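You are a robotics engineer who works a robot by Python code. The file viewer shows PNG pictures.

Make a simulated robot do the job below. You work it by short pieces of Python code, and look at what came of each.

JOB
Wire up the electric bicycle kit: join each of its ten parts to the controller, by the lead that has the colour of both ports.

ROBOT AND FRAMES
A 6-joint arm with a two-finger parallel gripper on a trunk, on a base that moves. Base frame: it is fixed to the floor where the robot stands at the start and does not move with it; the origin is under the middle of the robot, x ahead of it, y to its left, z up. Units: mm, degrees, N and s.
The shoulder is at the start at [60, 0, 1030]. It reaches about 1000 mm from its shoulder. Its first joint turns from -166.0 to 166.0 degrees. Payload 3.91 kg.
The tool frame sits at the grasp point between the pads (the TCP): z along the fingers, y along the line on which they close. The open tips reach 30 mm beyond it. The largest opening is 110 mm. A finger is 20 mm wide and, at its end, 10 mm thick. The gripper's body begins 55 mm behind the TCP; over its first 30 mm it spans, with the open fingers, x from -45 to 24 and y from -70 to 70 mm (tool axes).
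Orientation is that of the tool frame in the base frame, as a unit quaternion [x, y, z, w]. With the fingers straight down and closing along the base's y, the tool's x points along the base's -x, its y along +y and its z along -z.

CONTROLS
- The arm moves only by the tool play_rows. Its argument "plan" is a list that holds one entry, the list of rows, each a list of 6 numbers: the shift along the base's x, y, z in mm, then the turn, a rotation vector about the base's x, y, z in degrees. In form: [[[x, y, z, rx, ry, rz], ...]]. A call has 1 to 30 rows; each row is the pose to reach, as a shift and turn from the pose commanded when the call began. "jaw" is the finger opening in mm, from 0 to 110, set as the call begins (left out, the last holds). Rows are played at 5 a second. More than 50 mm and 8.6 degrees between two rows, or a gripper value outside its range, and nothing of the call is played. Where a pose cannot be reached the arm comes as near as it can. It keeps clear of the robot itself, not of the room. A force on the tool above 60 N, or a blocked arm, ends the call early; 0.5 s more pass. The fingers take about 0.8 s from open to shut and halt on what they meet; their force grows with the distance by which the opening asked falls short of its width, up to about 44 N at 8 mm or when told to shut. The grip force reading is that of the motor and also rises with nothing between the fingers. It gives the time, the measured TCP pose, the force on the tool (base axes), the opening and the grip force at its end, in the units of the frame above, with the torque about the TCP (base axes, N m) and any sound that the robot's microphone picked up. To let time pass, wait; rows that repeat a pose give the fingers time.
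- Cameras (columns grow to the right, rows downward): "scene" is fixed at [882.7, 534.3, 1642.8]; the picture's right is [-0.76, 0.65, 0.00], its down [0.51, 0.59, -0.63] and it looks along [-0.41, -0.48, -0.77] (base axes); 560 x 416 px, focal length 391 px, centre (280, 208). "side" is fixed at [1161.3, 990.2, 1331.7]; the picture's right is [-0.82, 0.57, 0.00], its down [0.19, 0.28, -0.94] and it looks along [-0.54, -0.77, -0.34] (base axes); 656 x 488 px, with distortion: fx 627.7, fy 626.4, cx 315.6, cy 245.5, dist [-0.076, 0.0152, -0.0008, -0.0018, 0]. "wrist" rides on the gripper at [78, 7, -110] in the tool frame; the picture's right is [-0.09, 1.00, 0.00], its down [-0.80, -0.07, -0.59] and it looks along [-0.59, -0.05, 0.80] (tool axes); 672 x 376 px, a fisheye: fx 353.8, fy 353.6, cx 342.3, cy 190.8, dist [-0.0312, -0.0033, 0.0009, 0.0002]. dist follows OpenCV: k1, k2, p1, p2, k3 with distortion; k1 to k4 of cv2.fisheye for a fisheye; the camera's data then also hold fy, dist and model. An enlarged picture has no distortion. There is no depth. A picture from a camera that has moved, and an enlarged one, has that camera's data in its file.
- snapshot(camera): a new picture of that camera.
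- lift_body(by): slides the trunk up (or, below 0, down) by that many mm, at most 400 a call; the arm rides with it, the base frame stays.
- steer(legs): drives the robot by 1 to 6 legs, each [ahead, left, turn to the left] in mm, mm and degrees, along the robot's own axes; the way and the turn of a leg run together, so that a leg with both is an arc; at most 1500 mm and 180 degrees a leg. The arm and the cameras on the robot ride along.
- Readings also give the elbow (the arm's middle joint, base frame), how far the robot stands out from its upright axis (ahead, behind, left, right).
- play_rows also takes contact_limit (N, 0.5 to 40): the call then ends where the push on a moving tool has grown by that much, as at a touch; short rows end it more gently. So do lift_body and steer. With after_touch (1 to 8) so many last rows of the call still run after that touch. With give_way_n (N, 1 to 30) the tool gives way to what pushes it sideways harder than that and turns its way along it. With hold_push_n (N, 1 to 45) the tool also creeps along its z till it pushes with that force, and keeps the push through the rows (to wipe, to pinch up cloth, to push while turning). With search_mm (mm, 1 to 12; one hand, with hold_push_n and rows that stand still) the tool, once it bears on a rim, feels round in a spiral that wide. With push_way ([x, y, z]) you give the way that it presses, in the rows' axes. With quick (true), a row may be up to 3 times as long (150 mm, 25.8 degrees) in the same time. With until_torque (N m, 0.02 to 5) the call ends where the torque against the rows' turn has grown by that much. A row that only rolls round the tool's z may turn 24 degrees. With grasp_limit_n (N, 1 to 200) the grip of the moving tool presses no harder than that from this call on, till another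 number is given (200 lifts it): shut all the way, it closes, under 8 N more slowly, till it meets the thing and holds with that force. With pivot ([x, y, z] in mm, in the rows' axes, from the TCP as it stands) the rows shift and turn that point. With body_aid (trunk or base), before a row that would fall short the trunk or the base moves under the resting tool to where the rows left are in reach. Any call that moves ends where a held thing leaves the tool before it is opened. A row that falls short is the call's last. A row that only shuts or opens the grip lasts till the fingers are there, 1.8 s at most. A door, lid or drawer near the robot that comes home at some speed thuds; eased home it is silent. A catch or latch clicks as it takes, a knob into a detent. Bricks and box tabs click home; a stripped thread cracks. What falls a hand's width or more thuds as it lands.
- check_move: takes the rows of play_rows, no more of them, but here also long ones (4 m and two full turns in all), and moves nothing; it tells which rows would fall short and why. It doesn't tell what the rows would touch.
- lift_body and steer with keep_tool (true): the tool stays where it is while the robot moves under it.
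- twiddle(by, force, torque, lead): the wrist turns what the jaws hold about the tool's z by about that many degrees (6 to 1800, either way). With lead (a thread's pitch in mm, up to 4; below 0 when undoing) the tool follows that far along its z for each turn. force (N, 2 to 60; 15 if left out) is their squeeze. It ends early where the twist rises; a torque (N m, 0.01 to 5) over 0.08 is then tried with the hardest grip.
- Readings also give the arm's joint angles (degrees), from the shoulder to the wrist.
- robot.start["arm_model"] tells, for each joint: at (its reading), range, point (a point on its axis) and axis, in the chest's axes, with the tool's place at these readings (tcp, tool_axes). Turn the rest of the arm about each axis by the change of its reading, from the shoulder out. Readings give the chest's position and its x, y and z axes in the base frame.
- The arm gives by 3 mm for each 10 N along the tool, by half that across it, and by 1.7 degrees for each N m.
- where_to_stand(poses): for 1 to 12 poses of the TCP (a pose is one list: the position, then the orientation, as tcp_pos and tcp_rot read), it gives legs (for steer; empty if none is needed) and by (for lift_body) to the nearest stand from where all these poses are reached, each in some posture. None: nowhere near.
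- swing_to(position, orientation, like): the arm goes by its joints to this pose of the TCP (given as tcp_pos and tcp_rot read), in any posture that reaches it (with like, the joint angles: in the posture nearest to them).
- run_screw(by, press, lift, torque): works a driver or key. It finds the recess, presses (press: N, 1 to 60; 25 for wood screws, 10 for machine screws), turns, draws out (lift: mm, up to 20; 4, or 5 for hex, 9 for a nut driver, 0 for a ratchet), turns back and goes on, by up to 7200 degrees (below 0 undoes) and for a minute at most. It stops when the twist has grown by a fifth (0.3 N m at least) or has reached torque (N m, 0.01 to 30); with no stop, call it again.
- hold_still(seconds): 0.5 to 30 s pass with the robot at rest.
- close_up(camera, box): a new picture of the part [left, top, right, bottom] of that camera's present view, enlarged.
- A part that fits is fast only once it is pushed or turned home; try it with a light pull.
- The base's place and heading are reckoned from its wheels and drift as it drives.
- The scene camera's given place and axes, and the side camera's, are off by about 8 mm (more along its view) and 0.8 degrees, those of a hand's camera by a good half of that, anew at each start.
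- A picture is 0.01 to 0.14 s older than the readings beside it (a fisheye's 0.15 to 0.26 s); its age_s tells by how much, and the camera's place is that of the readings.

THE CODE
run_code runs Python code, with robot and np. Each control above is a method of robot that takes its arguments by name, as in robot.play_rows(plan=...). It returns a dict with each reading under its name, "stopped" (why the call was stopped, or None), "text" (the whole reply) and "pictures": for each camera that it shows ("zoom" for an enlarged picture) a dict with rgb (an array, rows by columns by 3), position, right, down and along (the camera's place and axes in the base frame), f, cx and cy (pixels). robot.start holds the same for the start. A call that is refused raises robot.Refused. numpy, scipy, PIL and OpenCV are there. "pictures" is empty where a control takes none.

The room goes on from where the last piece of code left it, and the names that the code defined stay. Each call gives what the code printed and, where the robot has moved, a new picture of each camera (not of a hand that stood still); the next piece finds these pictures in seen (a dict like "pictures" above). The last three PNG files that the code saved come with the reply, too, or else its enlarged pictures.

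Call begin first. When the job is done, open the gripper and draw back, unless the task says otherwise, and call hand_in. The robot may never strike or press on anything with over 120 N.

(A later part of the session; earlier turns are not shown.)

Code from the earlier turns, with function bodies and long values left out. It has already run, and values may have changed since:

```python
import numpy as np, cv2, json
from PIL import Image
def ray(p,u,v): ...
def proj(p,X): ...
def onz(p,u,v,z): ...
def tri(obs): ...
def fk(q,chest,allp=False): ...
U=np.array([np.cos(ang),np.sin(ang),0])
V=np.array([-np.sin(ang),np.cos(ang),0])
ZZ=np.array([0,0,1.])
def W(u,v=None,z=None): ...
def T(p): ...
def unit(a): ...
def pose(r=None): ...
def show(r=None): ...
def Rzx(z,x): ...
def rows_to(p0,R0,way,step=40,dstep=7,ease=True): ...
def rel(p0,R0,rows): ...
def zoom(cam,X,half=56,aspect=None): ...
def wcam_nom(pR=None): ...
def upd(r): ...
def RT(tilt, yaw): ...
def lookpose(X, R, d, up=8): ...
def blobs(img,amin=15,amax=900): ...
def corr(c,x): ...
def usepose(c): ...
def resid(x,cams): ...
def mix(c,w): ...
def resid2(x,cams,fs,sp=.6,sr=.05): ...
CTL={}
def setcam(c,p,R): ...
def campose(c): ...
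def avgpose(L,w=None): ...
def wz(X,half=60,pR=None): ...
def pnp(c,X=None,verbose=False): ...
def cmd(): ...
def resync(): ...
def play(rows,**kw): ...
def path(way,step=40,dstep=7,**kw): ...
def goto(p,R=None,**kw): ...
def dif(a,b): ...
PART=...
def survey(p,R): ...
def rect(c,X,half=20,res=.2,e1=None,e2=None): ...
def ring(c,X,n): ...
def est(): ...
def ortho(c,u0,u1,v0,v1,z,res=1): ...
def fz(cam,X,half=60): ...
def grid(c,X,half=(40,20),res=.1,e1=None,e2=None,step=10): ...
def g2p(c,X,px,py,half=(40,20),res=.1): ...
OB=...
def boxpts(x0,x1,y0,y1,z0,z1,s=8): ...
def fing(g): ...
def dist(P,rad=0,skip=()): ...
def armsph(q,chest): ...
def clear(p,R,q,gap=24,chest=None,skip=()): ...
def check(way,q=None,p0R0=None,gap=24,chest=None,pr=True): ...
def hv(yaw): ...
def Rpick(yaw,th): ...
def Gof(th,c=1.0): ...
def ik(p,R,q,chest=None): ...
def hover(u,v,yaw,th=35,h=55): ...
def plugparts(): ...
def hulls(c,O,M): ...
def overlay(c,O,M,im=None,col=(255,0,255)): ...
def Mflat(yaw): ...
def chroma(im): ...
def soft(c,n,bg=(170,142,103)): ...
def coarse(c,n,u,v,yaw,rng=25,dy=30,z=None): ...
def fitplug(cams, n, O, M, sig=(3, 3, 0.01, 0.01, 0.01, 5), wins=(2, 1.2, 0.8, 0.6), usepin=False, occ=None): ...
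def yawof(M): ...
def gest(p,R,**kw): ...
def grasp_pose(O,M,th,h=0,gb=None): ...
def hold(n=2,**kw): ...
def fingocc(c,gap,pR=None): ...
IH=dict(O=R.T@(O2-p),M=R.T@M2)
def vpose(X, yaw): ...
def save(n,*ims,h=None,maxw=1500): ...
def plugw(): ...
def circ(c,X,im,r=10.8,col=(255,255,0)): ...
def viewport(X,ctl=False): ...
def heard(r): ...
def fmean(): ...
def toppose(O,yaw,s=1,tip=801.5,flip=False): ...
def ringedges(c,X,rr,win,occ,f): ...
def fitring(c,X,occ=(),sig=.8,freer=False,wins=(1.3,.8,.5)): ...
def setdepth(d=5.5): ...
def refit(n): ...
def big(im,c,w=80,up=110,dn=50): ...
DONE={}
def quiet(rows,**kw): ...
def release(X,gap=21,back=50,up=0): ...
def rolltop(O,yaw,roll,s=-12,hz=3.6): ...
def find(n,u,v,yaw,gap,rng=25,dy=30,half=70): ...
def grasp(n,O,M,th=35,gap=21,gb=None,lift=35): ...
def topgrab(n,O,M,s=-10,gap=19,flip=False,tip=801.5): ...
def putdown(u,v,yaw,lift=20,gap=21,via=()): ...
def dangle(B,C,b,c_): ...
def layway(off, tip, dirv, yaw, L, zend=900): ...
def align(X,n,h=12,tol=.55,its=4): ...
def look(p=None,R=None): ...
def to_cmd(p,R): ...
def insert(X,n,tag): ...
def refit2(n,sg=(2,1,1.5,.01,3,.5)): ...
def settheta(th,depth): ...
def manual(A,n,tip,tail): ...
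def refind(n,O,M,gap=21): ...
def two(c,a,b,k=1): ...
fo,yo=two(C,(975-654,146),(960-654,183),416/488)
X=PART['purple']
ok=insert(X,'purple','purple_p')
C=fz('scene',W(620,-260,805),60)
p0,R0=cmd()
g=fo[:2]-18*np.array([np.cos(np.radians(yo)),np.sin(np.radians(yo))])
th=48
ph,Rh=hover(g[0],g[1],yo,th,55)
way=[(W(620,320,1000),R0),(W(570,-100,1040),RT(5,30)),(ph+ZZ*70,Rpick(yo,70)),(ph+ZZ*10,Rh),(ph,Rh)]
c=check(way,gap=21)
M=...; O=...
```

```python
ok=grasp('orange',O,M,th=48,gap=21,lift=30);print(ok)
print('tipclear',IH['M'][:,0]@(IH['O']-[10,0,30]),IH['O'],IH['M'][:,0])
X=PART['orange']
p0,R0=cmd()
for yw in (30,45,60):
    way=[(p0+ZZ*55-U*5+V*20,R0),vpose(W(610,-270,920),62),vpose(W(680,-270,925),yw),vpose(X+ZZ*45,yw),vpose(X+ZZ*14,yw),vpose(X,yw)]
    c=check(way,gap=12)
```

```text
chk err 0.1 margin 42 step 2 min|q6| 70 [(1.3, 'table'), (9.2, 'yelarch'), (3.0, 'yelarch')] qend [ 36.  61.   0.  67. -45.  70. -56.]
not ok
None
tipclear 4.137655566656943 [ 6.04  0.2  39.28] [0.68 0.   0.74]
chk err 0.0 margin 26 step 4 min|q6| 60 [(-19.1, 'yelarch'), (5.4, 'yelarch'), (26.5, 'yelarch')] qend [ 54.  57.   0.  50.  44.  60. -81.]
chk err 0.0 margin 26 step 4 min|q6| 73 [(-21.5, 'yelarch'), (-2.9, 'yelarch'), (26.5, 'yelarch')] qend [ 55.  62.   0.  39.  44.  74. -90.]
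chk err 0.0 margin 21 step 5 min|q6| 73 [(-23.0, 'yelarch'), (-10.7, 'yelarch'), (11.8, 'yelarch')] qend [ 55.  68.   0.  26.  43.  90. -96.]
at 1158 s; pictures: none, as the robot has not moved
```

```python
B=fz('side',W(740,-200,900),60);C=fz('scene',W(740,-200,900),60)
def mark(c,pts):
    im=c['rgb'].copy()
    for p_ in pts:
        u,v=proj(c,W(*p_));cv2.drawMarker(im,(int(u),int(v)),(255,0,255),cv2.MARKER_CROSS,9,1)
    return im
pts=[(u,-200,970) for u in (712,730,750,770)]+[(u,-300,950) for u in (750,770,790)]
save('a',mark(B,pts),mark(C,pts),h=488)
```

```text
at 1158 s; pictures: a.png
```

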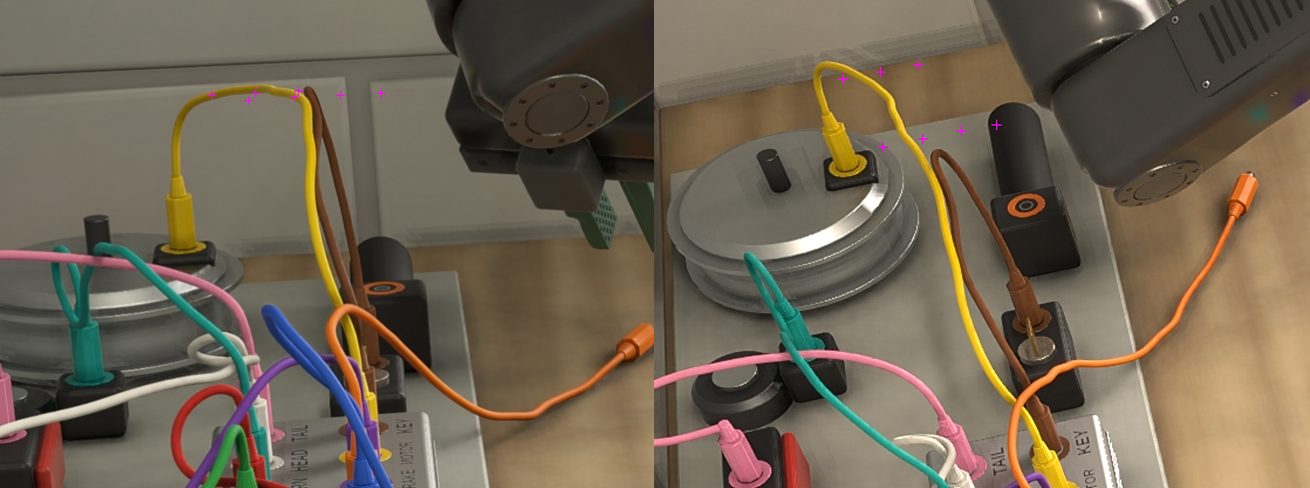

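```python
OB['yelarch']=(728,760,-150,-40,0,985);OB['yelarch2']=(744,790,-260,-150,0,985);OB['yelarch3']=(765,820,-360,-260,0,975);OB['brownarch']=(726,760,-205,-76,0,990)
ok=grasp('orange',O,M,th=48,gap=21,lift=30);print(ok)
print('tipclear',IH['M'][:,0]@(IH['O']-[10,0,30]),IH['O'],IH['M'][:,0])
X=PART['orange']
p0,R0=cmd()
for yw in (20,35,50):
    way=[(p0+ZZ*55-U*5+V*20,R0),vpose(W(610,-270,920),62),vpose(W(680,-275,925),yw),vpose(X+ZZ*45,yw),vpose(X+ZZ*14,yw),vpose(X,yw)]
    c=check(way,gap=12)
```

```text
chk err 0.1 margin 42 step 2 min|q6| 70 [(1.3, 'table'), (9.8, 'thr'), (17.0, 'brownarch')] qend [ 36.  61.   0.  67. -45.  70. -56.]
fit [-0.76 -0.3   0.   -0.    0.   -0.21] n 121 mean -0.87 med|r| 0.74
STOPPED stopped in row 7: the force on the tool changed by as much a
corner z 799.6 F [0.24 0.2  1.1 ]
fit [-0.63 -0.02  2.88 -0.    0.    0.31] n 123 mean 0.02 med|r| 0.54
in hand before [ 8.91  0.22 36.06] [0.74 0.   0.67] depth 8.19
gap 11.3 43.7
t 1165.8 uvz [ 601.2  -305.89  860.4 ] z [-0.29 -0.61 -0.74] x [-0.32 -0.67  0.67] F [ 0.7  -0.69  0.2 ] gap 11.3 44.2 q [35.5, 58.0, 0.0, 66.4, -44.0, 71.6, -58.6] stop None
fit [ 0.69 -0.1  -0.   -0.   -0.   -0.19] n 45 mean 0.27 med|r| 0.21
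IH [ 7.62  0.2  38.53] [0.74 0.   0.67] depth 5.50
True
tipclear 3.9541381970264555 [ 7.62  0.2  38.53] [0.74 0.   0.67]
chk err 0.0 margin 24 step 4 min|q6| 49 [(3.7, 'thr'), (42.2, 'brownarch'), (31.8, 'brownarch')] qend [ 54.  54.   0.  57.  52.  49. -82.]
chk err 0.0 margin 24 step 4 min|q6| 64 [(3.7, 'thr'), (42.2, 'brownarch'), (31.8, 'brownarch')] qend [ 56.  59.   0.  47.  50.  64. -89.]
chk err 0.0 margin 24 step 4 min|q6| 72 [(3.7, 'thr'), (27.8, 'yelarch3'), (31.8, 'brownarch')] qend [ 57.  65.   0.  35.  49.  80. -95.]
at 1166 s; pictures: scene, wrist, side, a.png
```

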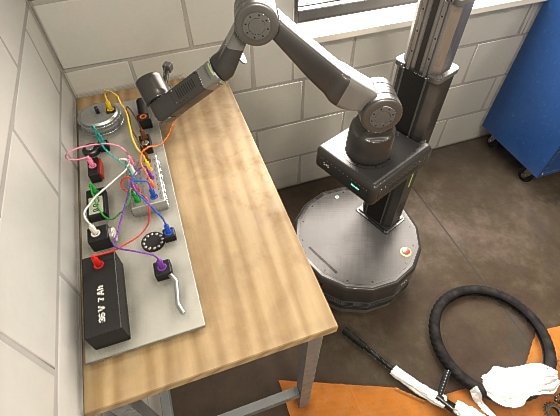

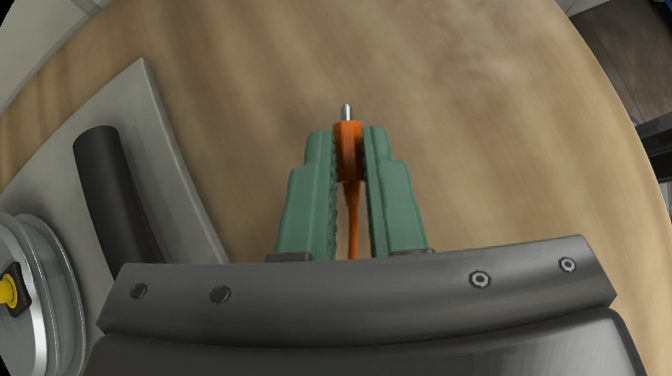

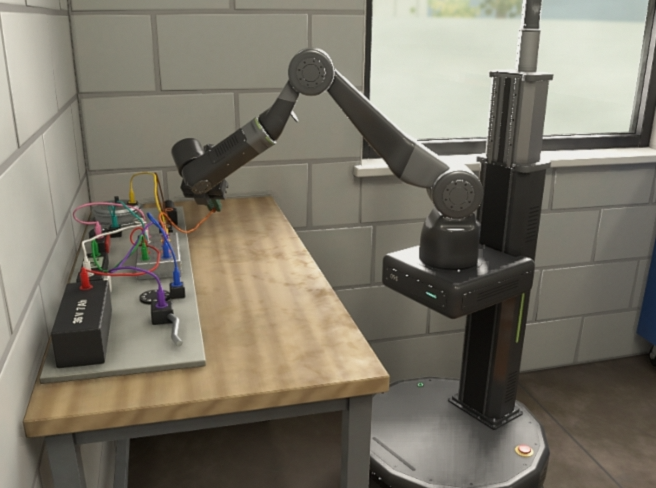

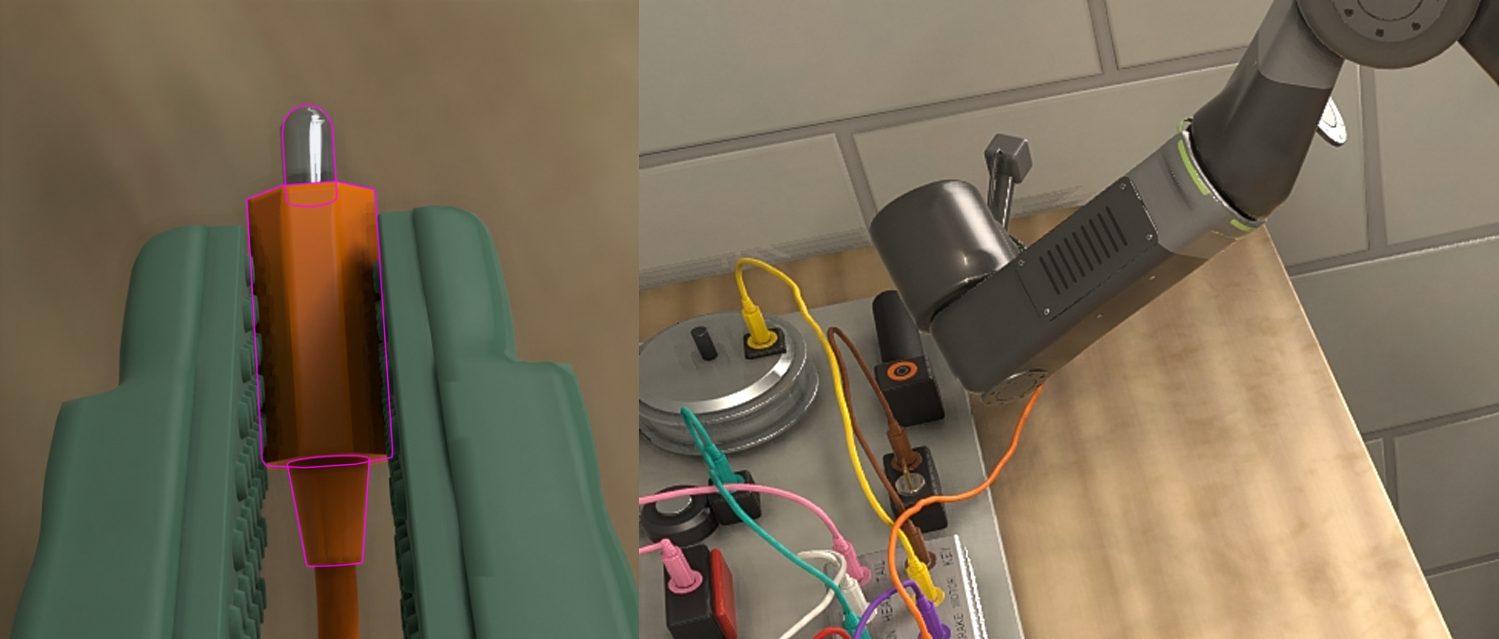

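```python
yw=45
way=[(p0+ZZ*55-U*5+V*20,R0),vpose(W(620,-250,940),62),vpose(W(690,-255,960),yw),vpose(X+ZZ*45,yw)]
c=check(way,gap=12)
if c['ok']:
    path(way,step=15,dstep=6,contact_limit=6);upd(robot.hold_still(seconds=.5));look();show()
    O,M=plugw();B=fz('side',O+ZZ*10,30);C=fz('scene',O+ZZ*10,40);A=wz(O-M[:,0]*10,60,est())
    save('a',overlay(B,O,M),overlay(C,O,M),overlay(A,O,M),h=480);save('b',fz('side',W(730,-150,900),90),fz('scene',W(730,-150,880),90),h=480)
```

```text
chk err 0.0 margin 24 step 4 min|q6| 72 [(31.5, 'yelarch3'), (35.9, 'yelarch3'), (31.8, 'brownarch')] qend [ 57.  60.   0.  38.  48.  78. -89.]
t 1177.8 uvz [ 700.95 -308.93  927.8 ] z [ 0.53  0.52 -0.67] x [-0.47 -0.48 -0.74] F [ 0.25 -0.65  0.2 ] gap 11.3 43.7 q [56.8, 59.5, 0.0, 37.8, 48.5, 78.0, -89.6] stop None
at 1178 s; pictures: scene, wrist, side, a.png, b.png
```

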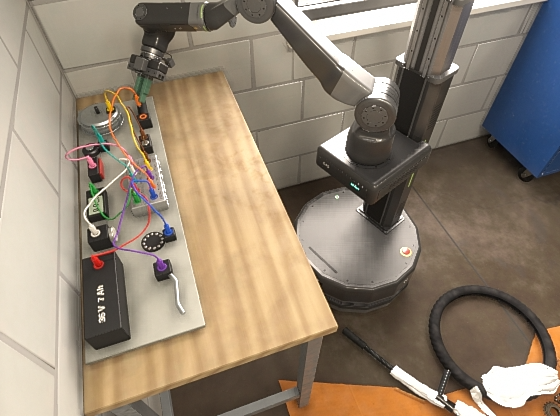

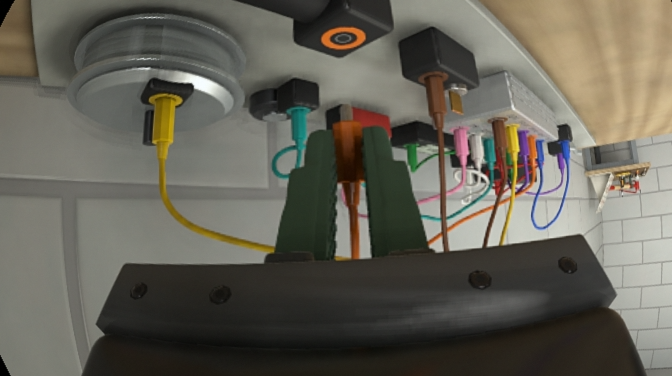

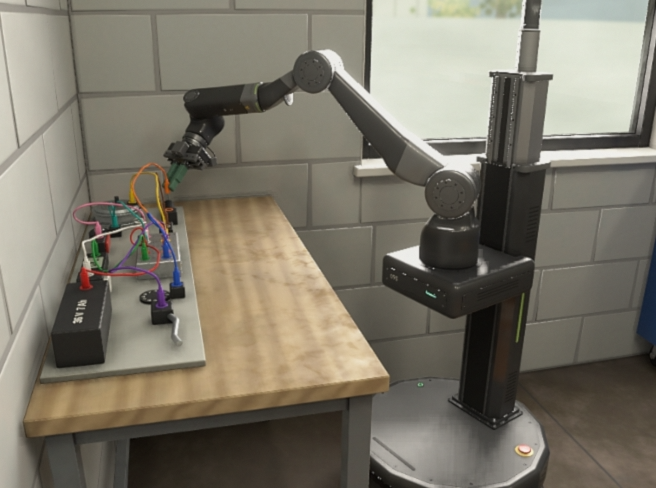

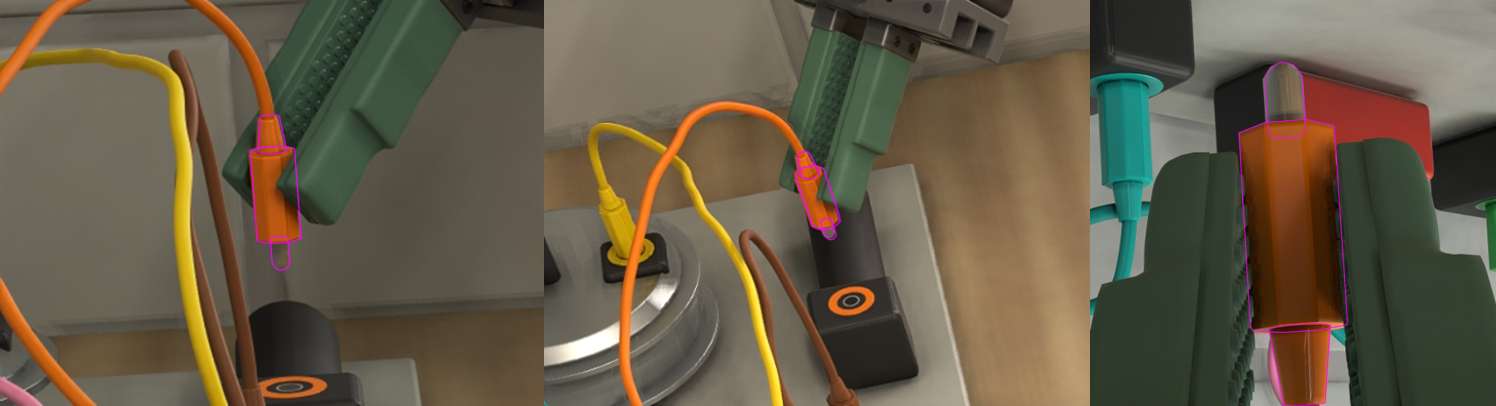

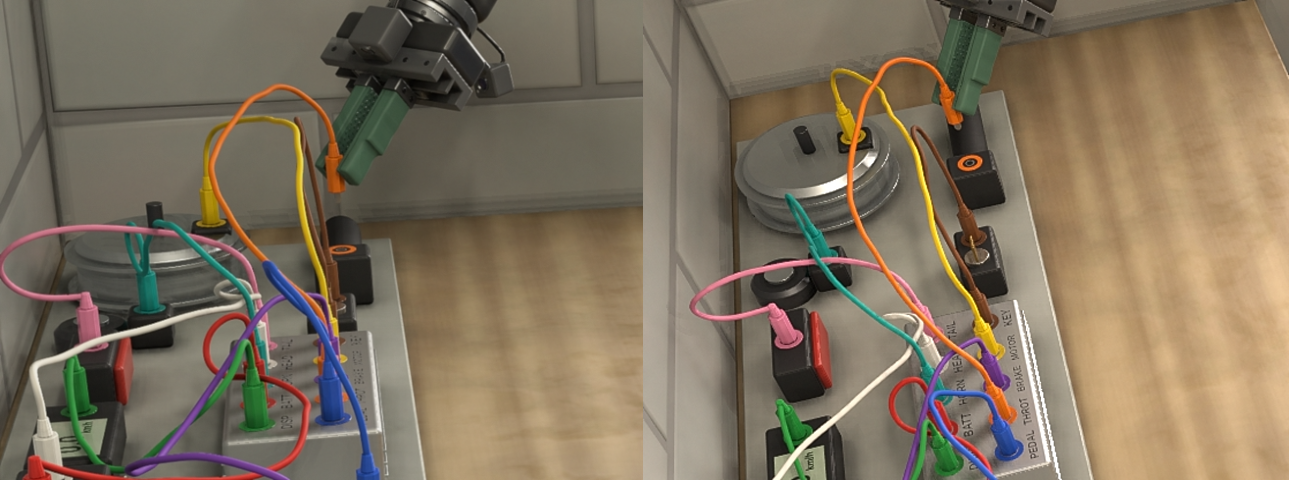

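```python
path([vpose(X+ZZ*14,yw)],step=10,contact_limit=4);show()
align(X,'orange')
```

```text
t 1179.5 uvz [ 701.81 -308.38  897.3 ] z [ 0.53  0.53 -0.67] x [-0.47 -0.48 -0.74] F [-0.34 -0.24 -0.5 ] gap 11.3 44.0 q [56.8, 61.4, 0.0, 39.1, 49.0, 75.8, -92.2] stop None
ring shift [-0.27  0.96  1.08] bias [ 0.31 -0.    0.  ] n 174 med 0.34
err [ 0.27 -0.93 13.33] axis [ 0.  0. -1.]
ring shift [-1.05  0.76  1.11] bias [ 0.13 -0.    0.  ] n 159 med 0.53
err [ 0.41  0.09 11.67] axis [ 0. -0. -1.]
at 1181 s; pictures: scene, wrist, side, a.png
```

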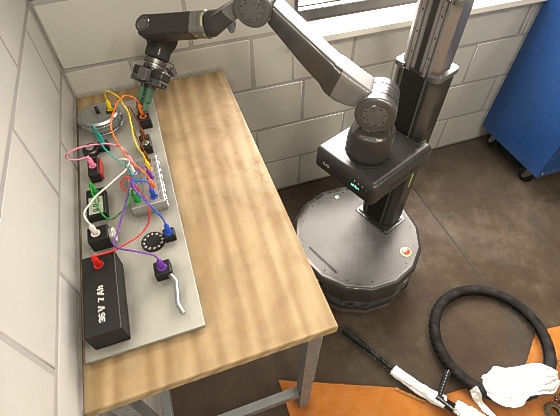

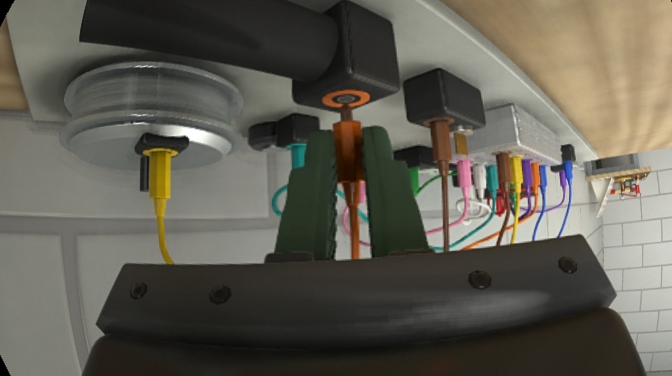

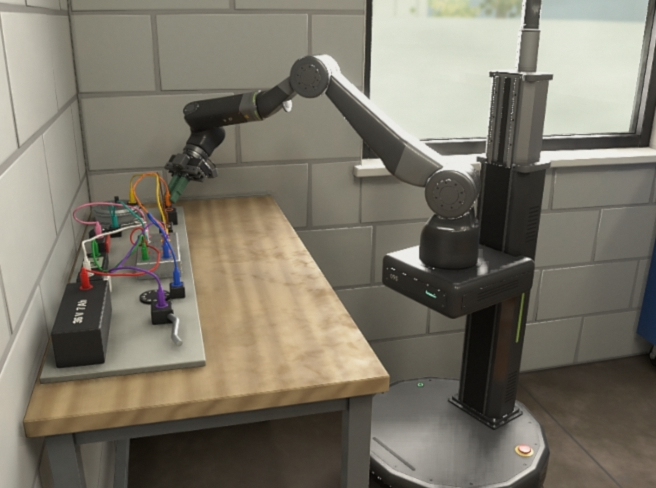

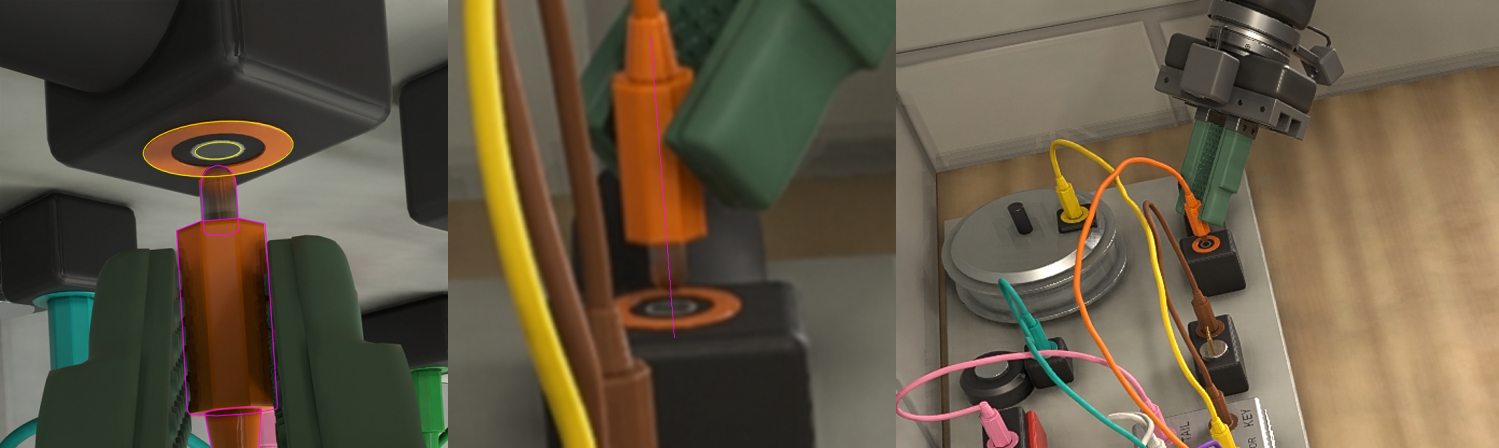

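```python
ok=insert(X,'orange','orange_p');print(ok)
if ok: release(X,gap=21,back=70,up=0)
```

```text
9.7 [-1.04 -0.08 -0.9 ] [] | 7.7 [-0.07  2.12  0.5 ] [] | 5.7 [0.52 3.1  3.8 ] [] | 3.7 [-0.47  2.6   5.8 ] [] | 1.7 [-0.72  1.86  6.1 ] [] | -0.3 [-0.    1.39  8.9 ] [] | -2.3 [-0.25  2.58  9.6 ] [] | -3.5 [-0.89  3.41  8.5 ] [] | -4.7 [0.62 2.82 8.3 ] ['heard: snap'] | 
pull 0.4 [] pull -0.8 [] pull -1.2 [] pull -3.7 [] seat [-0.71  0.89  0.96]
re-press [-0.5   3.24  4.8 ] [] [-1.19  0.91 -0.36]
True
[]
t 1198.6 uvz [ 663.5  -345.65  930.1 ] z [ 0.53  0.52 -0.67] x [-0.47 -0.47 -0.74] F [ 0.23 -0.88  0.2 ] gap 21.4 0.1 q [61.1, 58.7, 0.0, 39.2, 48.5, 80.6, -92.5] stop None
at 1199 s; pictures: scene, wrist, side, a.png
```

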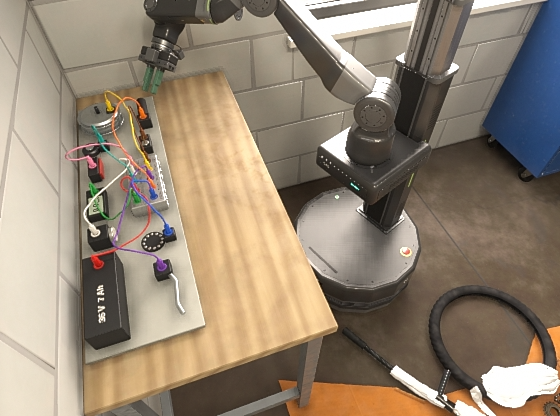

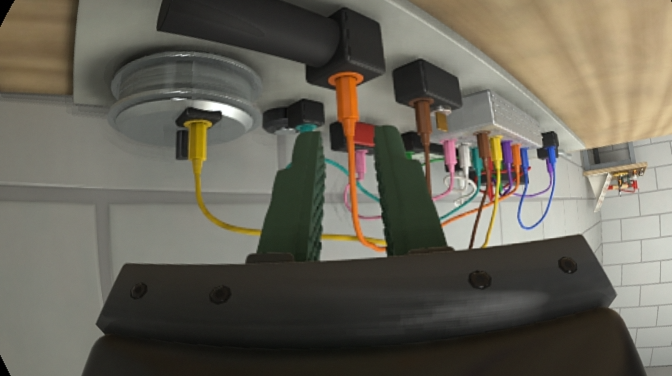

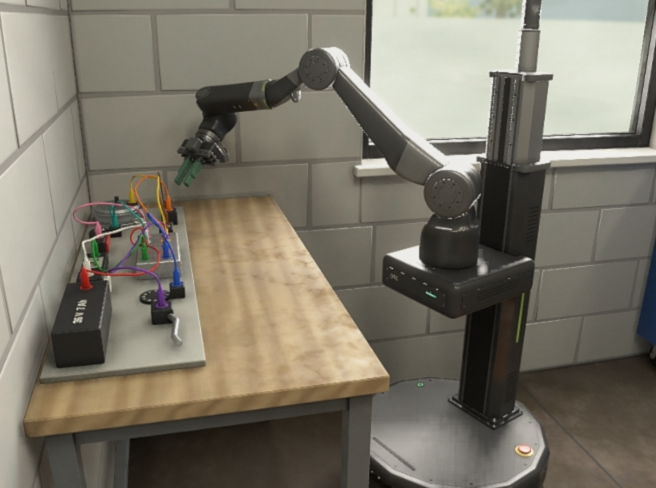

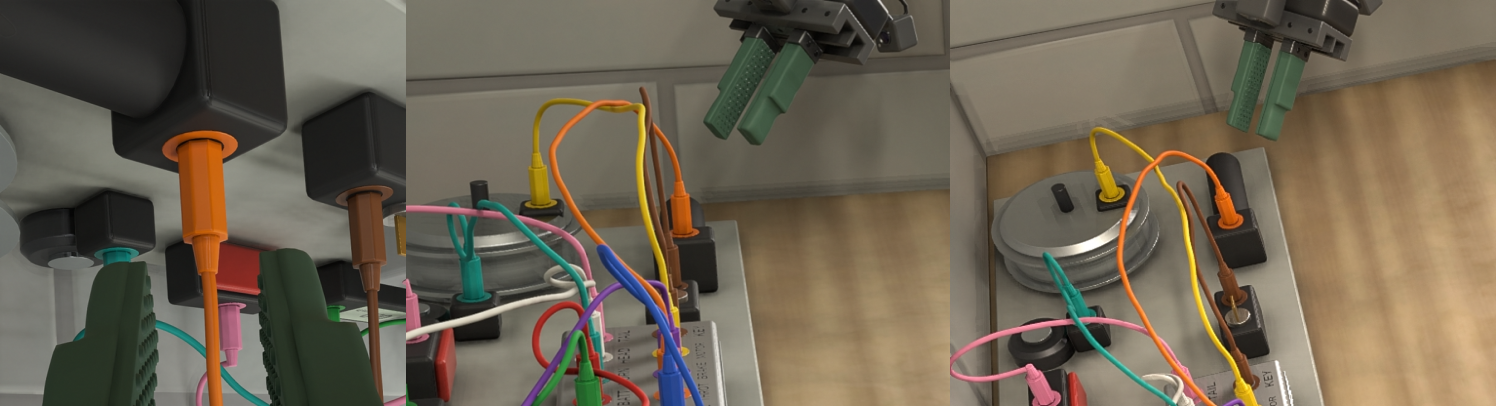

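```python
DONE['green_c']=CTL['green']
p0,R0=cmd()
Rv=RT(50,35)
way=[(W(600,-340,980),R0),(W(600,-230,930),Rv),(W(610,-200,885),Rv)]
c=check(way,gap=110)
if c['ok']:
    path(way[:1],step=25);path(way[1:],step=25,jaw=100);upd(robot.hold_still(seconds=.6));look();show()
def tile(tag,half=20,out=(240,330),src='wrist'):
    X=DONE[tag];A=wz(X+ZZ*14,56,est()) if src=='wrist' else fz(src,X+ZZ*14,47)
    if A is None: return np.zeros((out[1],out[0],3),np.uint8)
    d=unit((X-A['position'])*[1,1,0]);e1=np.cross(d,ZZ)
    gx,gy=np.meshgrid(np.linspace(-half,half,out[0]),np.linspace(40,40-2*half*out[1]/out[0],out[1]))
    P=X+gx[...,None]*e1+gy[...,None]*ZZ;uv=proj(A,P.reshape(-1,3)).reshape(out[1],out[0],2).astype(np.float32)
    im=cv2.remap(A['rgb'],uv[...,0],uv[...,1],cv2.INTER_CUBIC)
    el=np.degrees(np.arcsin(unit(A['position']-X)[2]))
    cv2.putText(im,'%s %.0fdeg'%(tag,el),(3,14),cv2.FONT_HERSHEY_SIMPLEX,.5,(255,255,255),3);cv2.putText(im,'%s %.0fdeg'%(tag,el),(3,14),cv2.FONT_HERSHEY_SIMPLEX,.5,(0,0,0),1);return im
save('a',*[tile(t) for t in ['orange_p','brown_p','yellow_p','teal_p','pink_p']])
save('b',*[tile(t) for t in ['brown_c','yellow_c','purple_c','pink_c','white_c','teal_c']])
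```

```text
chk err 0.0 margin 32 step 4 min|q6| 55 [(46.9, 'thr'), (76.1, 'table'), (66.9, 'wallR')] qend [  54.   45.    0.   76.   60.   55. -103.]
t 1202.5 uvz [ 608.87 -201.77  884.9 ] z [ 0.63  0.44 -0.64] x [-0.53 -0.37 -0.77] F [ 0.37  0.14 -0.3 ] gap 99.6 0.0 q [53.9, 44.6, 0.0, 75.5, 59.8, 55.1, -102.1] stop None
at 1202 s; pictures: scene, wrist, side, a.png, b.png
```

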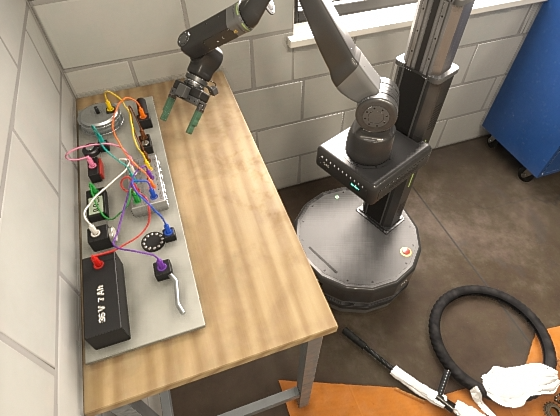

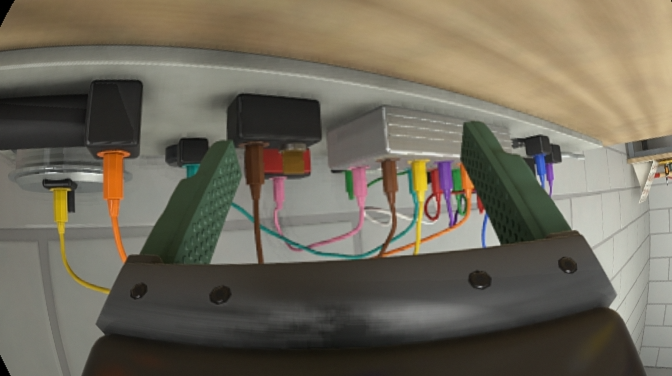

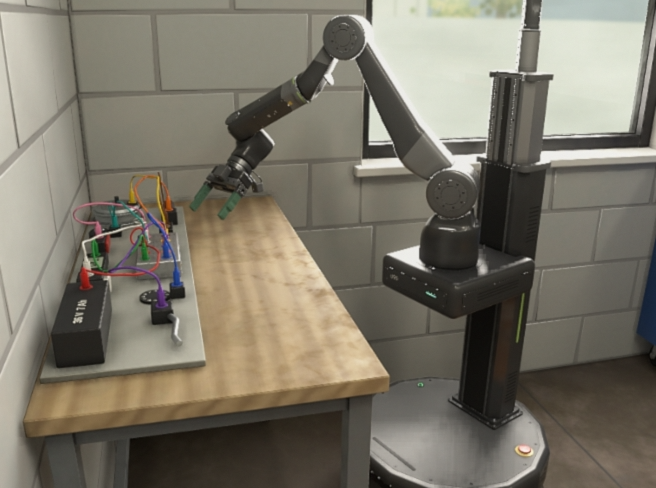

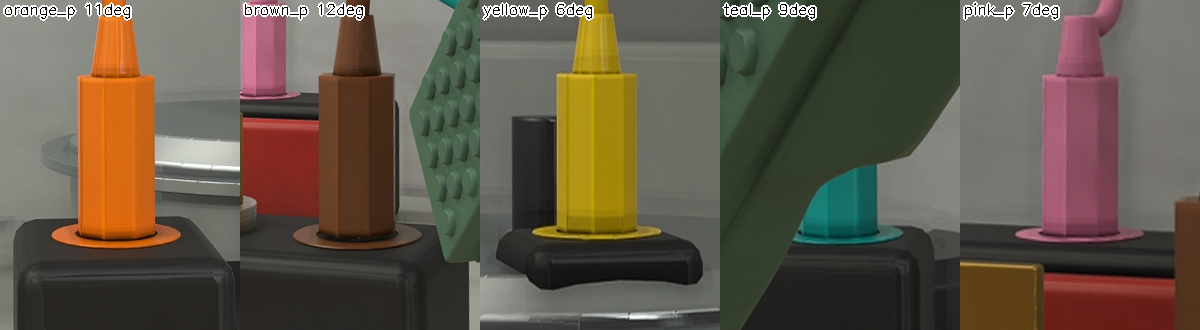

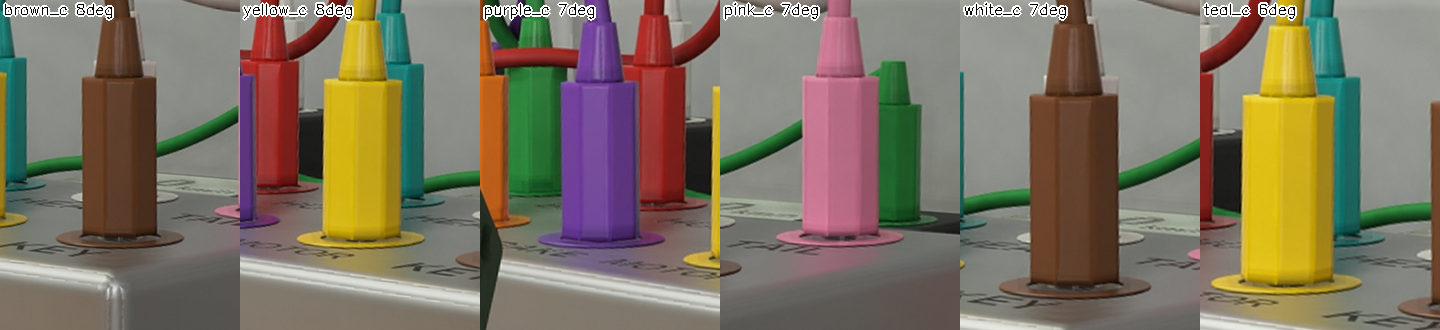

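```python
Rv=RT(50,12)
way=[(W(600,-110,885),RT(50,25)),(W(605,-35,885),Rv)]
c=check(way,gap=110)
if c['ok']:
    path(way,step=25);upd(robot.hold_still(seconds=.6));look();show()
    save('a',*[tile(t) for t in ['white_c','teal_c','red_c','green_c','orange_c','blue_c']])
    t1=[tile('teal_p')]
Rv=RT(50,5)
way=[(W(600,100,900),RT(50,8)),(W(610,215,905),Rv)]
c=check(way,gap=110)
if c['ok']:
    path(way,step=25);upd(robot.hold_still(seconds=.6));look();show()
    save('b',*t1,*[tile(t) for t in ['blue_p','purple_p','red_p','white_p','green_p']])
    save('c',*[tile(t) for t in ['white_c','teal_c','red_c','green_c','orange_c','blue_c']])
```

```text
chk err 0.0 margin 56 step 5 min|q6| 18 [(50.5, 'board'), (76.1, 'table'), (121.8, 'table')] qend [ 32.  34.   0.  96.  81.  18. -96.]
t 1205.0 uvz [604.34 -35.24 884.1 ] z [ 0.75  0.16 -0.64] x [-0.63 -0.13 -0.77] F [0.24 0.2  0.9 ] gap 99.6 0.1 q [32.5, 33.9, 0.0, 95.6, 80.8, 18.0, -95.8] stop None
chk err 5.7 margin 29 step 53 min|q6| 1 [(54.1, 'purp1'), (78.3, 'table'), (124.0, 'table')] qend [   0.   34.    0.   91.  116.  -14. -107.]
at 1205 s; pictures: scene, wrist, side, a.png
```

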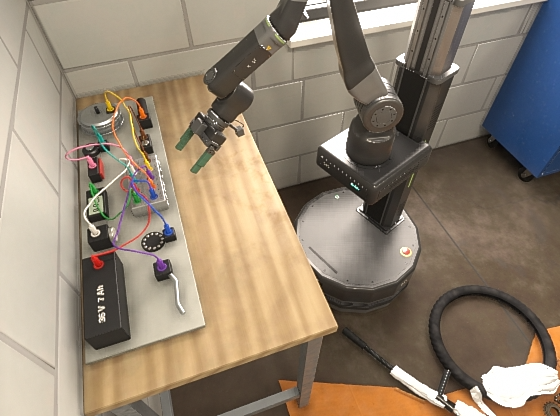

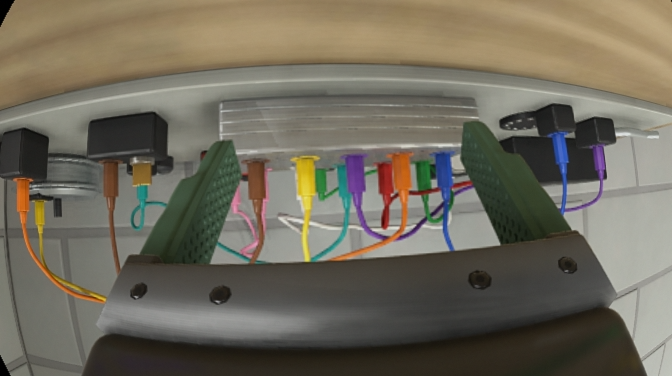

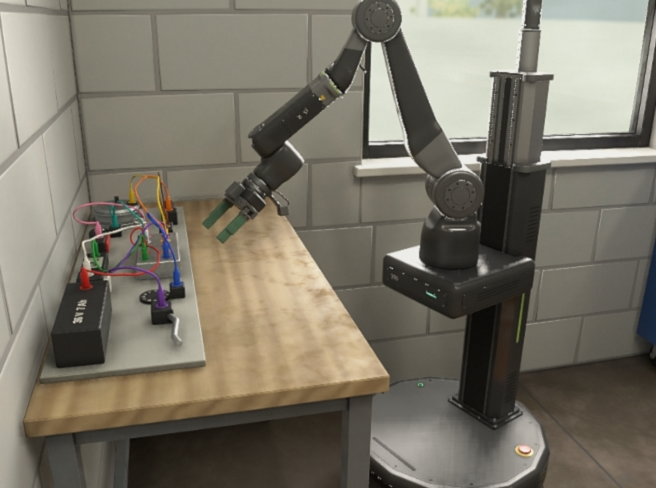

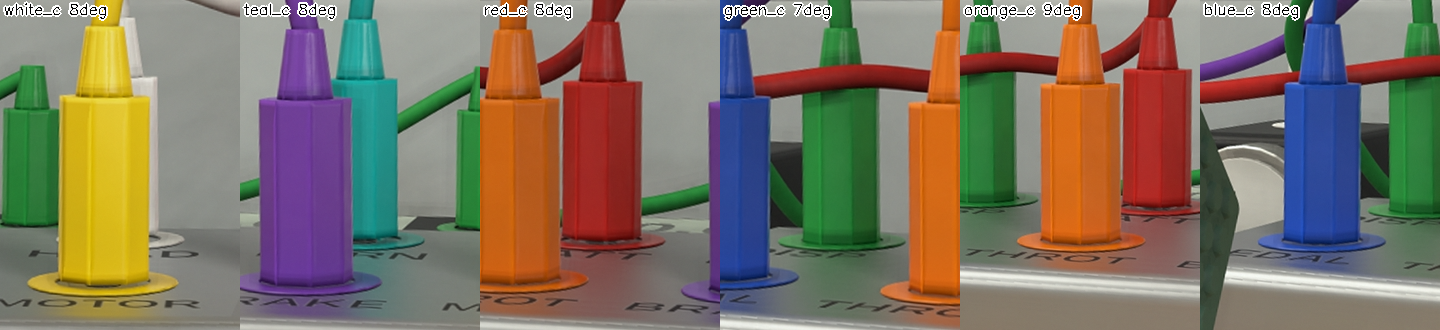

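```python
Rv=RT(50,25)
way=[(W(615,-85,880),Rv),(W(620,-80,852),Rv)]
c=check(way,gap=110)
def foot(tag,hx=13,out=(360,200)):
    X=DONE[tag];A=wz(X+ZZ*3,56,est())
    d=unit((X-A['position'])*[1,1,0]);e1=np.cross(d,ZZ);hy=hx*out[1]/out[0]
    gx,gy=np.meshgrid(np.linspace(-hx,hx,out[0]),np.linspace(hy+2,-hy+2,out[1]))
    P=X+gx[...,None]*e1+gy[...,None]*ZZ;uv=proj(A,P.reshape(-1,3)).reshape(out[1],out[0],2).astype(np.float32)
    im=cv2.remap(A['rgb'],uv[...,0],uv[...,1],cv2.INTER_CUBIC);el=np.degrees(np.arcsin(unit(A['position']-X)[2]))
    for cc,w_ in (((255,255,255),3),((0,0,0),1)): cv2.putText(im,'%s %.1fdeg'%(tag,el),(3,14),cv2.FONT_HERSHEY_SIMPLEX,.5,cc,w_)
    return im
def feet(n,tags):
    ims=[foot(t) for t in tags]
    while len(ims)%4: ims.append(np.zeros_like(ims[0]))
    Image.fromarray(np.concatenate([np.concatenate(ims[i:i+4],1) for i in range(0,len(ims),4)],0)).save(n+'.png')
if c['ok']:
    path(way,step=20);upd(robot.hold_still(seconds=.6));look();show()
    feet('a',['pink_c','white_c','teal_c','red_c','brown_c','yellow_c','purple_c','orange_c','blue_c','green_c','orange_p','brown_p'])
    save('b',*[tile(t) for t in ['pink_c','white_c','teal_c','red_c','brown_c','yellow_c']])
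```

```text
chk err 0.0 margin 56 step 4 min|q6| 18 [(20.3, 'board'), (43.1, 'table'), (88.8, 'table')] qend [  41.   42.    0.   88.   76.   34. -105.]
t 1207.0 uvz [618.65 -80.96 850.7 ] z [ 0.69  0.33 -0.64] x [-0.58 -0.27 -0.77] F [0.68 1.55 0.2 ] gap 99.6 0.1 q [41.0, 41.9, 0.0, 88.3, 75.5, 34.0, -105.2] stop None
Traceback (most recent call last):
  File "code136", line 18, in <module>
    feet('a',['pink_c','white_c','teal_c','red_c','brown_c','yellow_c','purple_c','orange_c','blue_c','green_c','orange_p','brown_p'])
    ~~~~^^^^^^^^^^^^^^^^^^^^^^^^^^^^^^^^^^^^^^^^^^^^^^^^^^^^^^^^^^^^^^^^^^^^^^^^^^^^^^^^^^^^^^^^^^^^^^^^^^^^^^^^^^^^^^^^^^^^^^^^^^^^^^
  File "code136", line 13, in feet
    ims=[foot(t) for t in tags]
         ~~~~^^^
  File "code136", line 6, in foot
    d=unit((X-A['position'])*[1,1,0]);e1=np.cross(d,ZZ);hy=hx*out[1]/out[0]
              ~^^^^^^^^^^^^
TypeError: 'NoneType' object is not subscriptable
at 1207 s; pictures: scene, wrist, side, 1899_zoom.png, 1900_zoom.png, 1901_zoom.png
```

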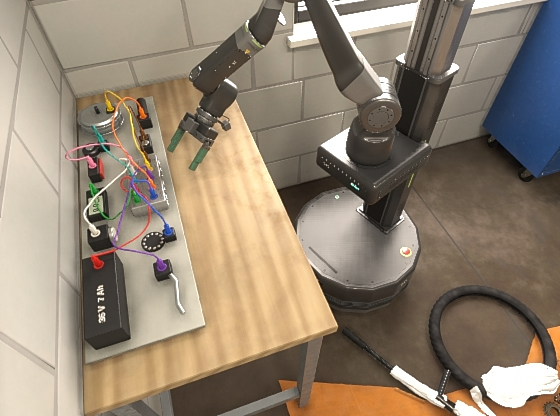

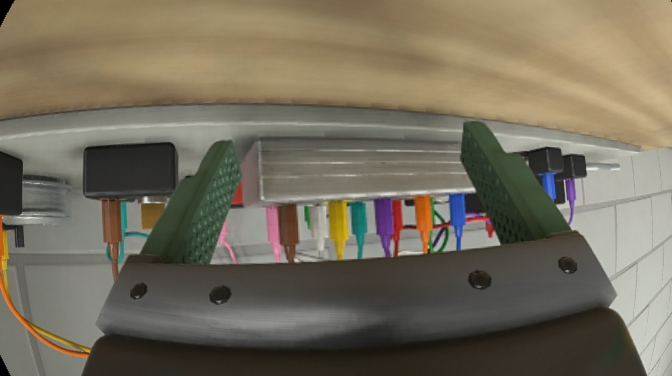

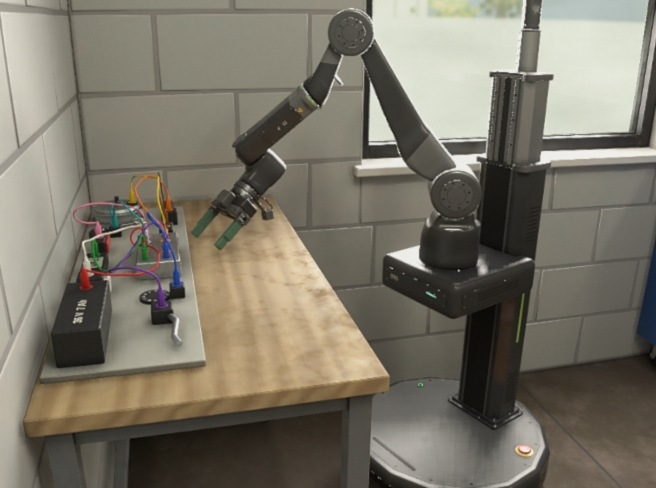

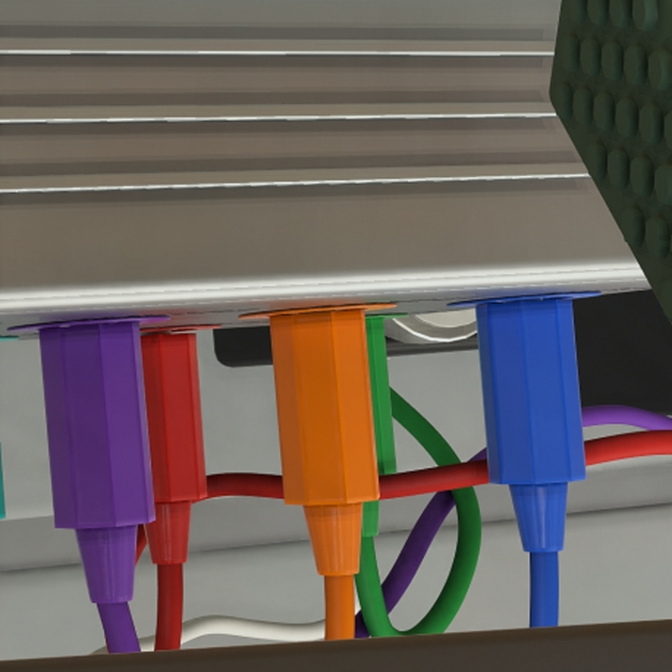

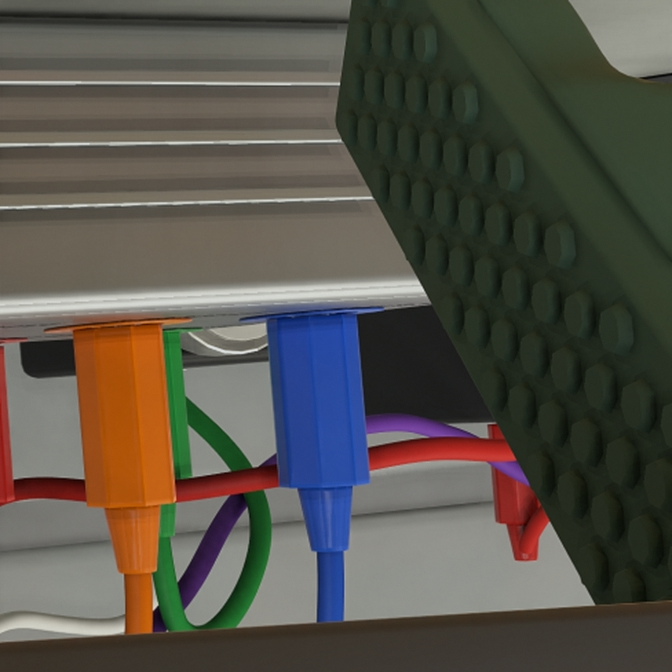

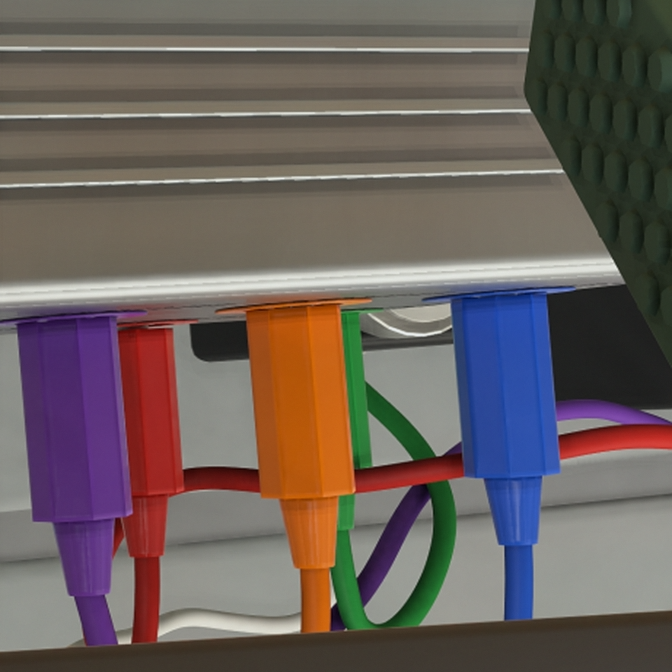

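```python
feet('a',['pink_c','white_c','teal_c','red_c','brown_c','yellow_c','purple_c','orange_c','blue_c','brown_p','blue_p','purple_p'])
save('b',*[tile(t) for t in ['pink_c','white_c','teal_c','red_c','brown_c','yellow_c']])
```

```text
at 1207 s; pictures: a.png, b.png
```

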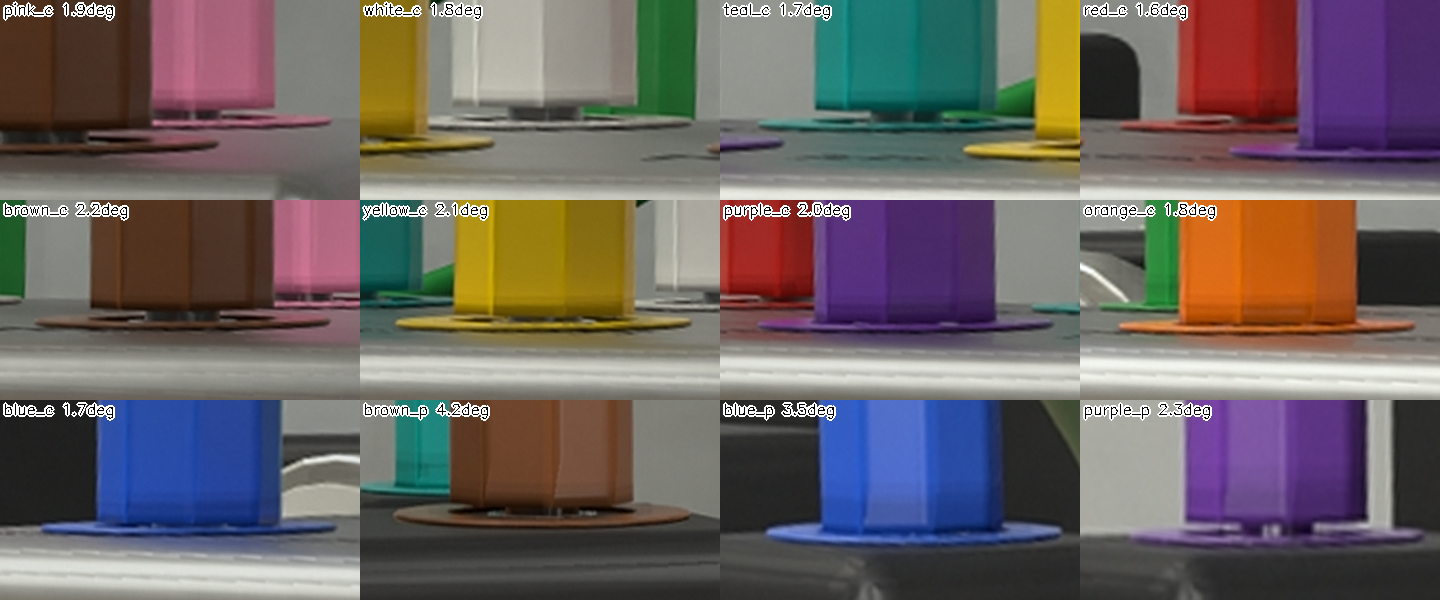

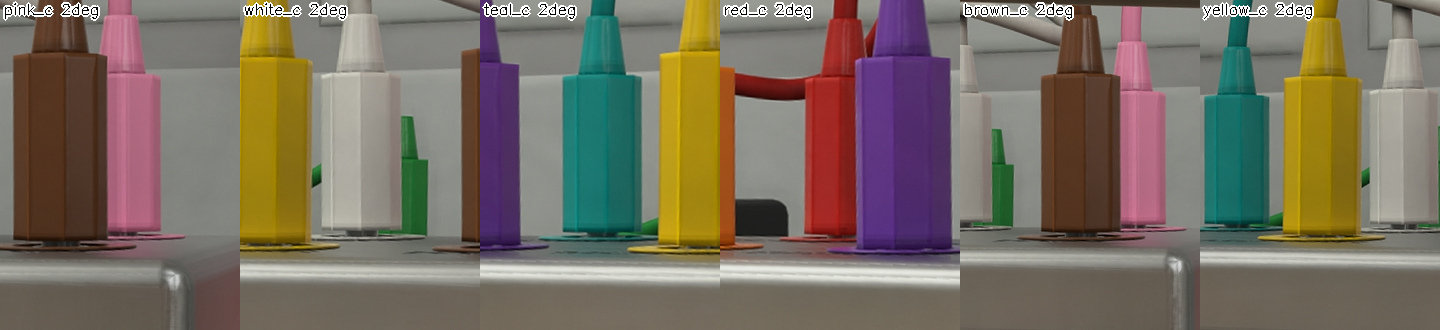

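```python
def setIH(th,O_):
    t=np.radians(th);a=np.array([np.sin(t),0,np.cos(t)]);y=np.array([0,1.,0])*np.sign(IH['M'][1,1]);IH['M']=np.stack([a,y,np.cross(a,y)],1);IH['O']=np.array(O_,float)
setIH(43,[6.04,0.1,39.28])
X=DONE['purple_p'];p,R=vpose(X+ZZ*1.0,-45)
way=[(W(590,-60,930),RT(30,15)),(W(590,150,960),RT(25,-15)),(p-R[:,2]*110,R),(p-R[:,2]*40,R)]
c=check(way,gap=24)
if c['ok']:
    path(way[:1],step=25);path(way[1:],step=25,jaw=24);upd(robot.hold_still(seconds=.6));look();show()
    A=wz(X+ZZ*10,70,est());dx=fitring(A,X,[ ]+fingocc(A,24)+hulls(A,X+ZZ,R@IH['M']));save('a',circ(A,X+dx,overlay(A,X+dx+ZZ,R@IH['M'])),fz('side',X+ZZ*20,55),h=500)
```

```text
chk err 0.1 margin 39 step 13 min|q6| 28 [(21.1, 'plug_purple_p'), (64.7, 'table'), (107.3, 'table')] qend [-18.  61.   0.  53. -47.  69. 103.]
t 1214.1 uvz [707.39 318.78 905.5 ] z [ 0.48 -0.48 -0.73] x [-0.52  0.52 -0.68] F [ 0.5  -0.45 -0.3 ] gap 23.9 0.1 q [-18.1, 60.3, 0.0, 54.0, -46.9, 68.4, 103.4] stop None
ring shift [ 0.64  0.45 -0.19] bias [-0.07 -0.   -0.  ] n 85 med 0.27
at 1214 s; pictures: scene, wrist, side, a.png
```

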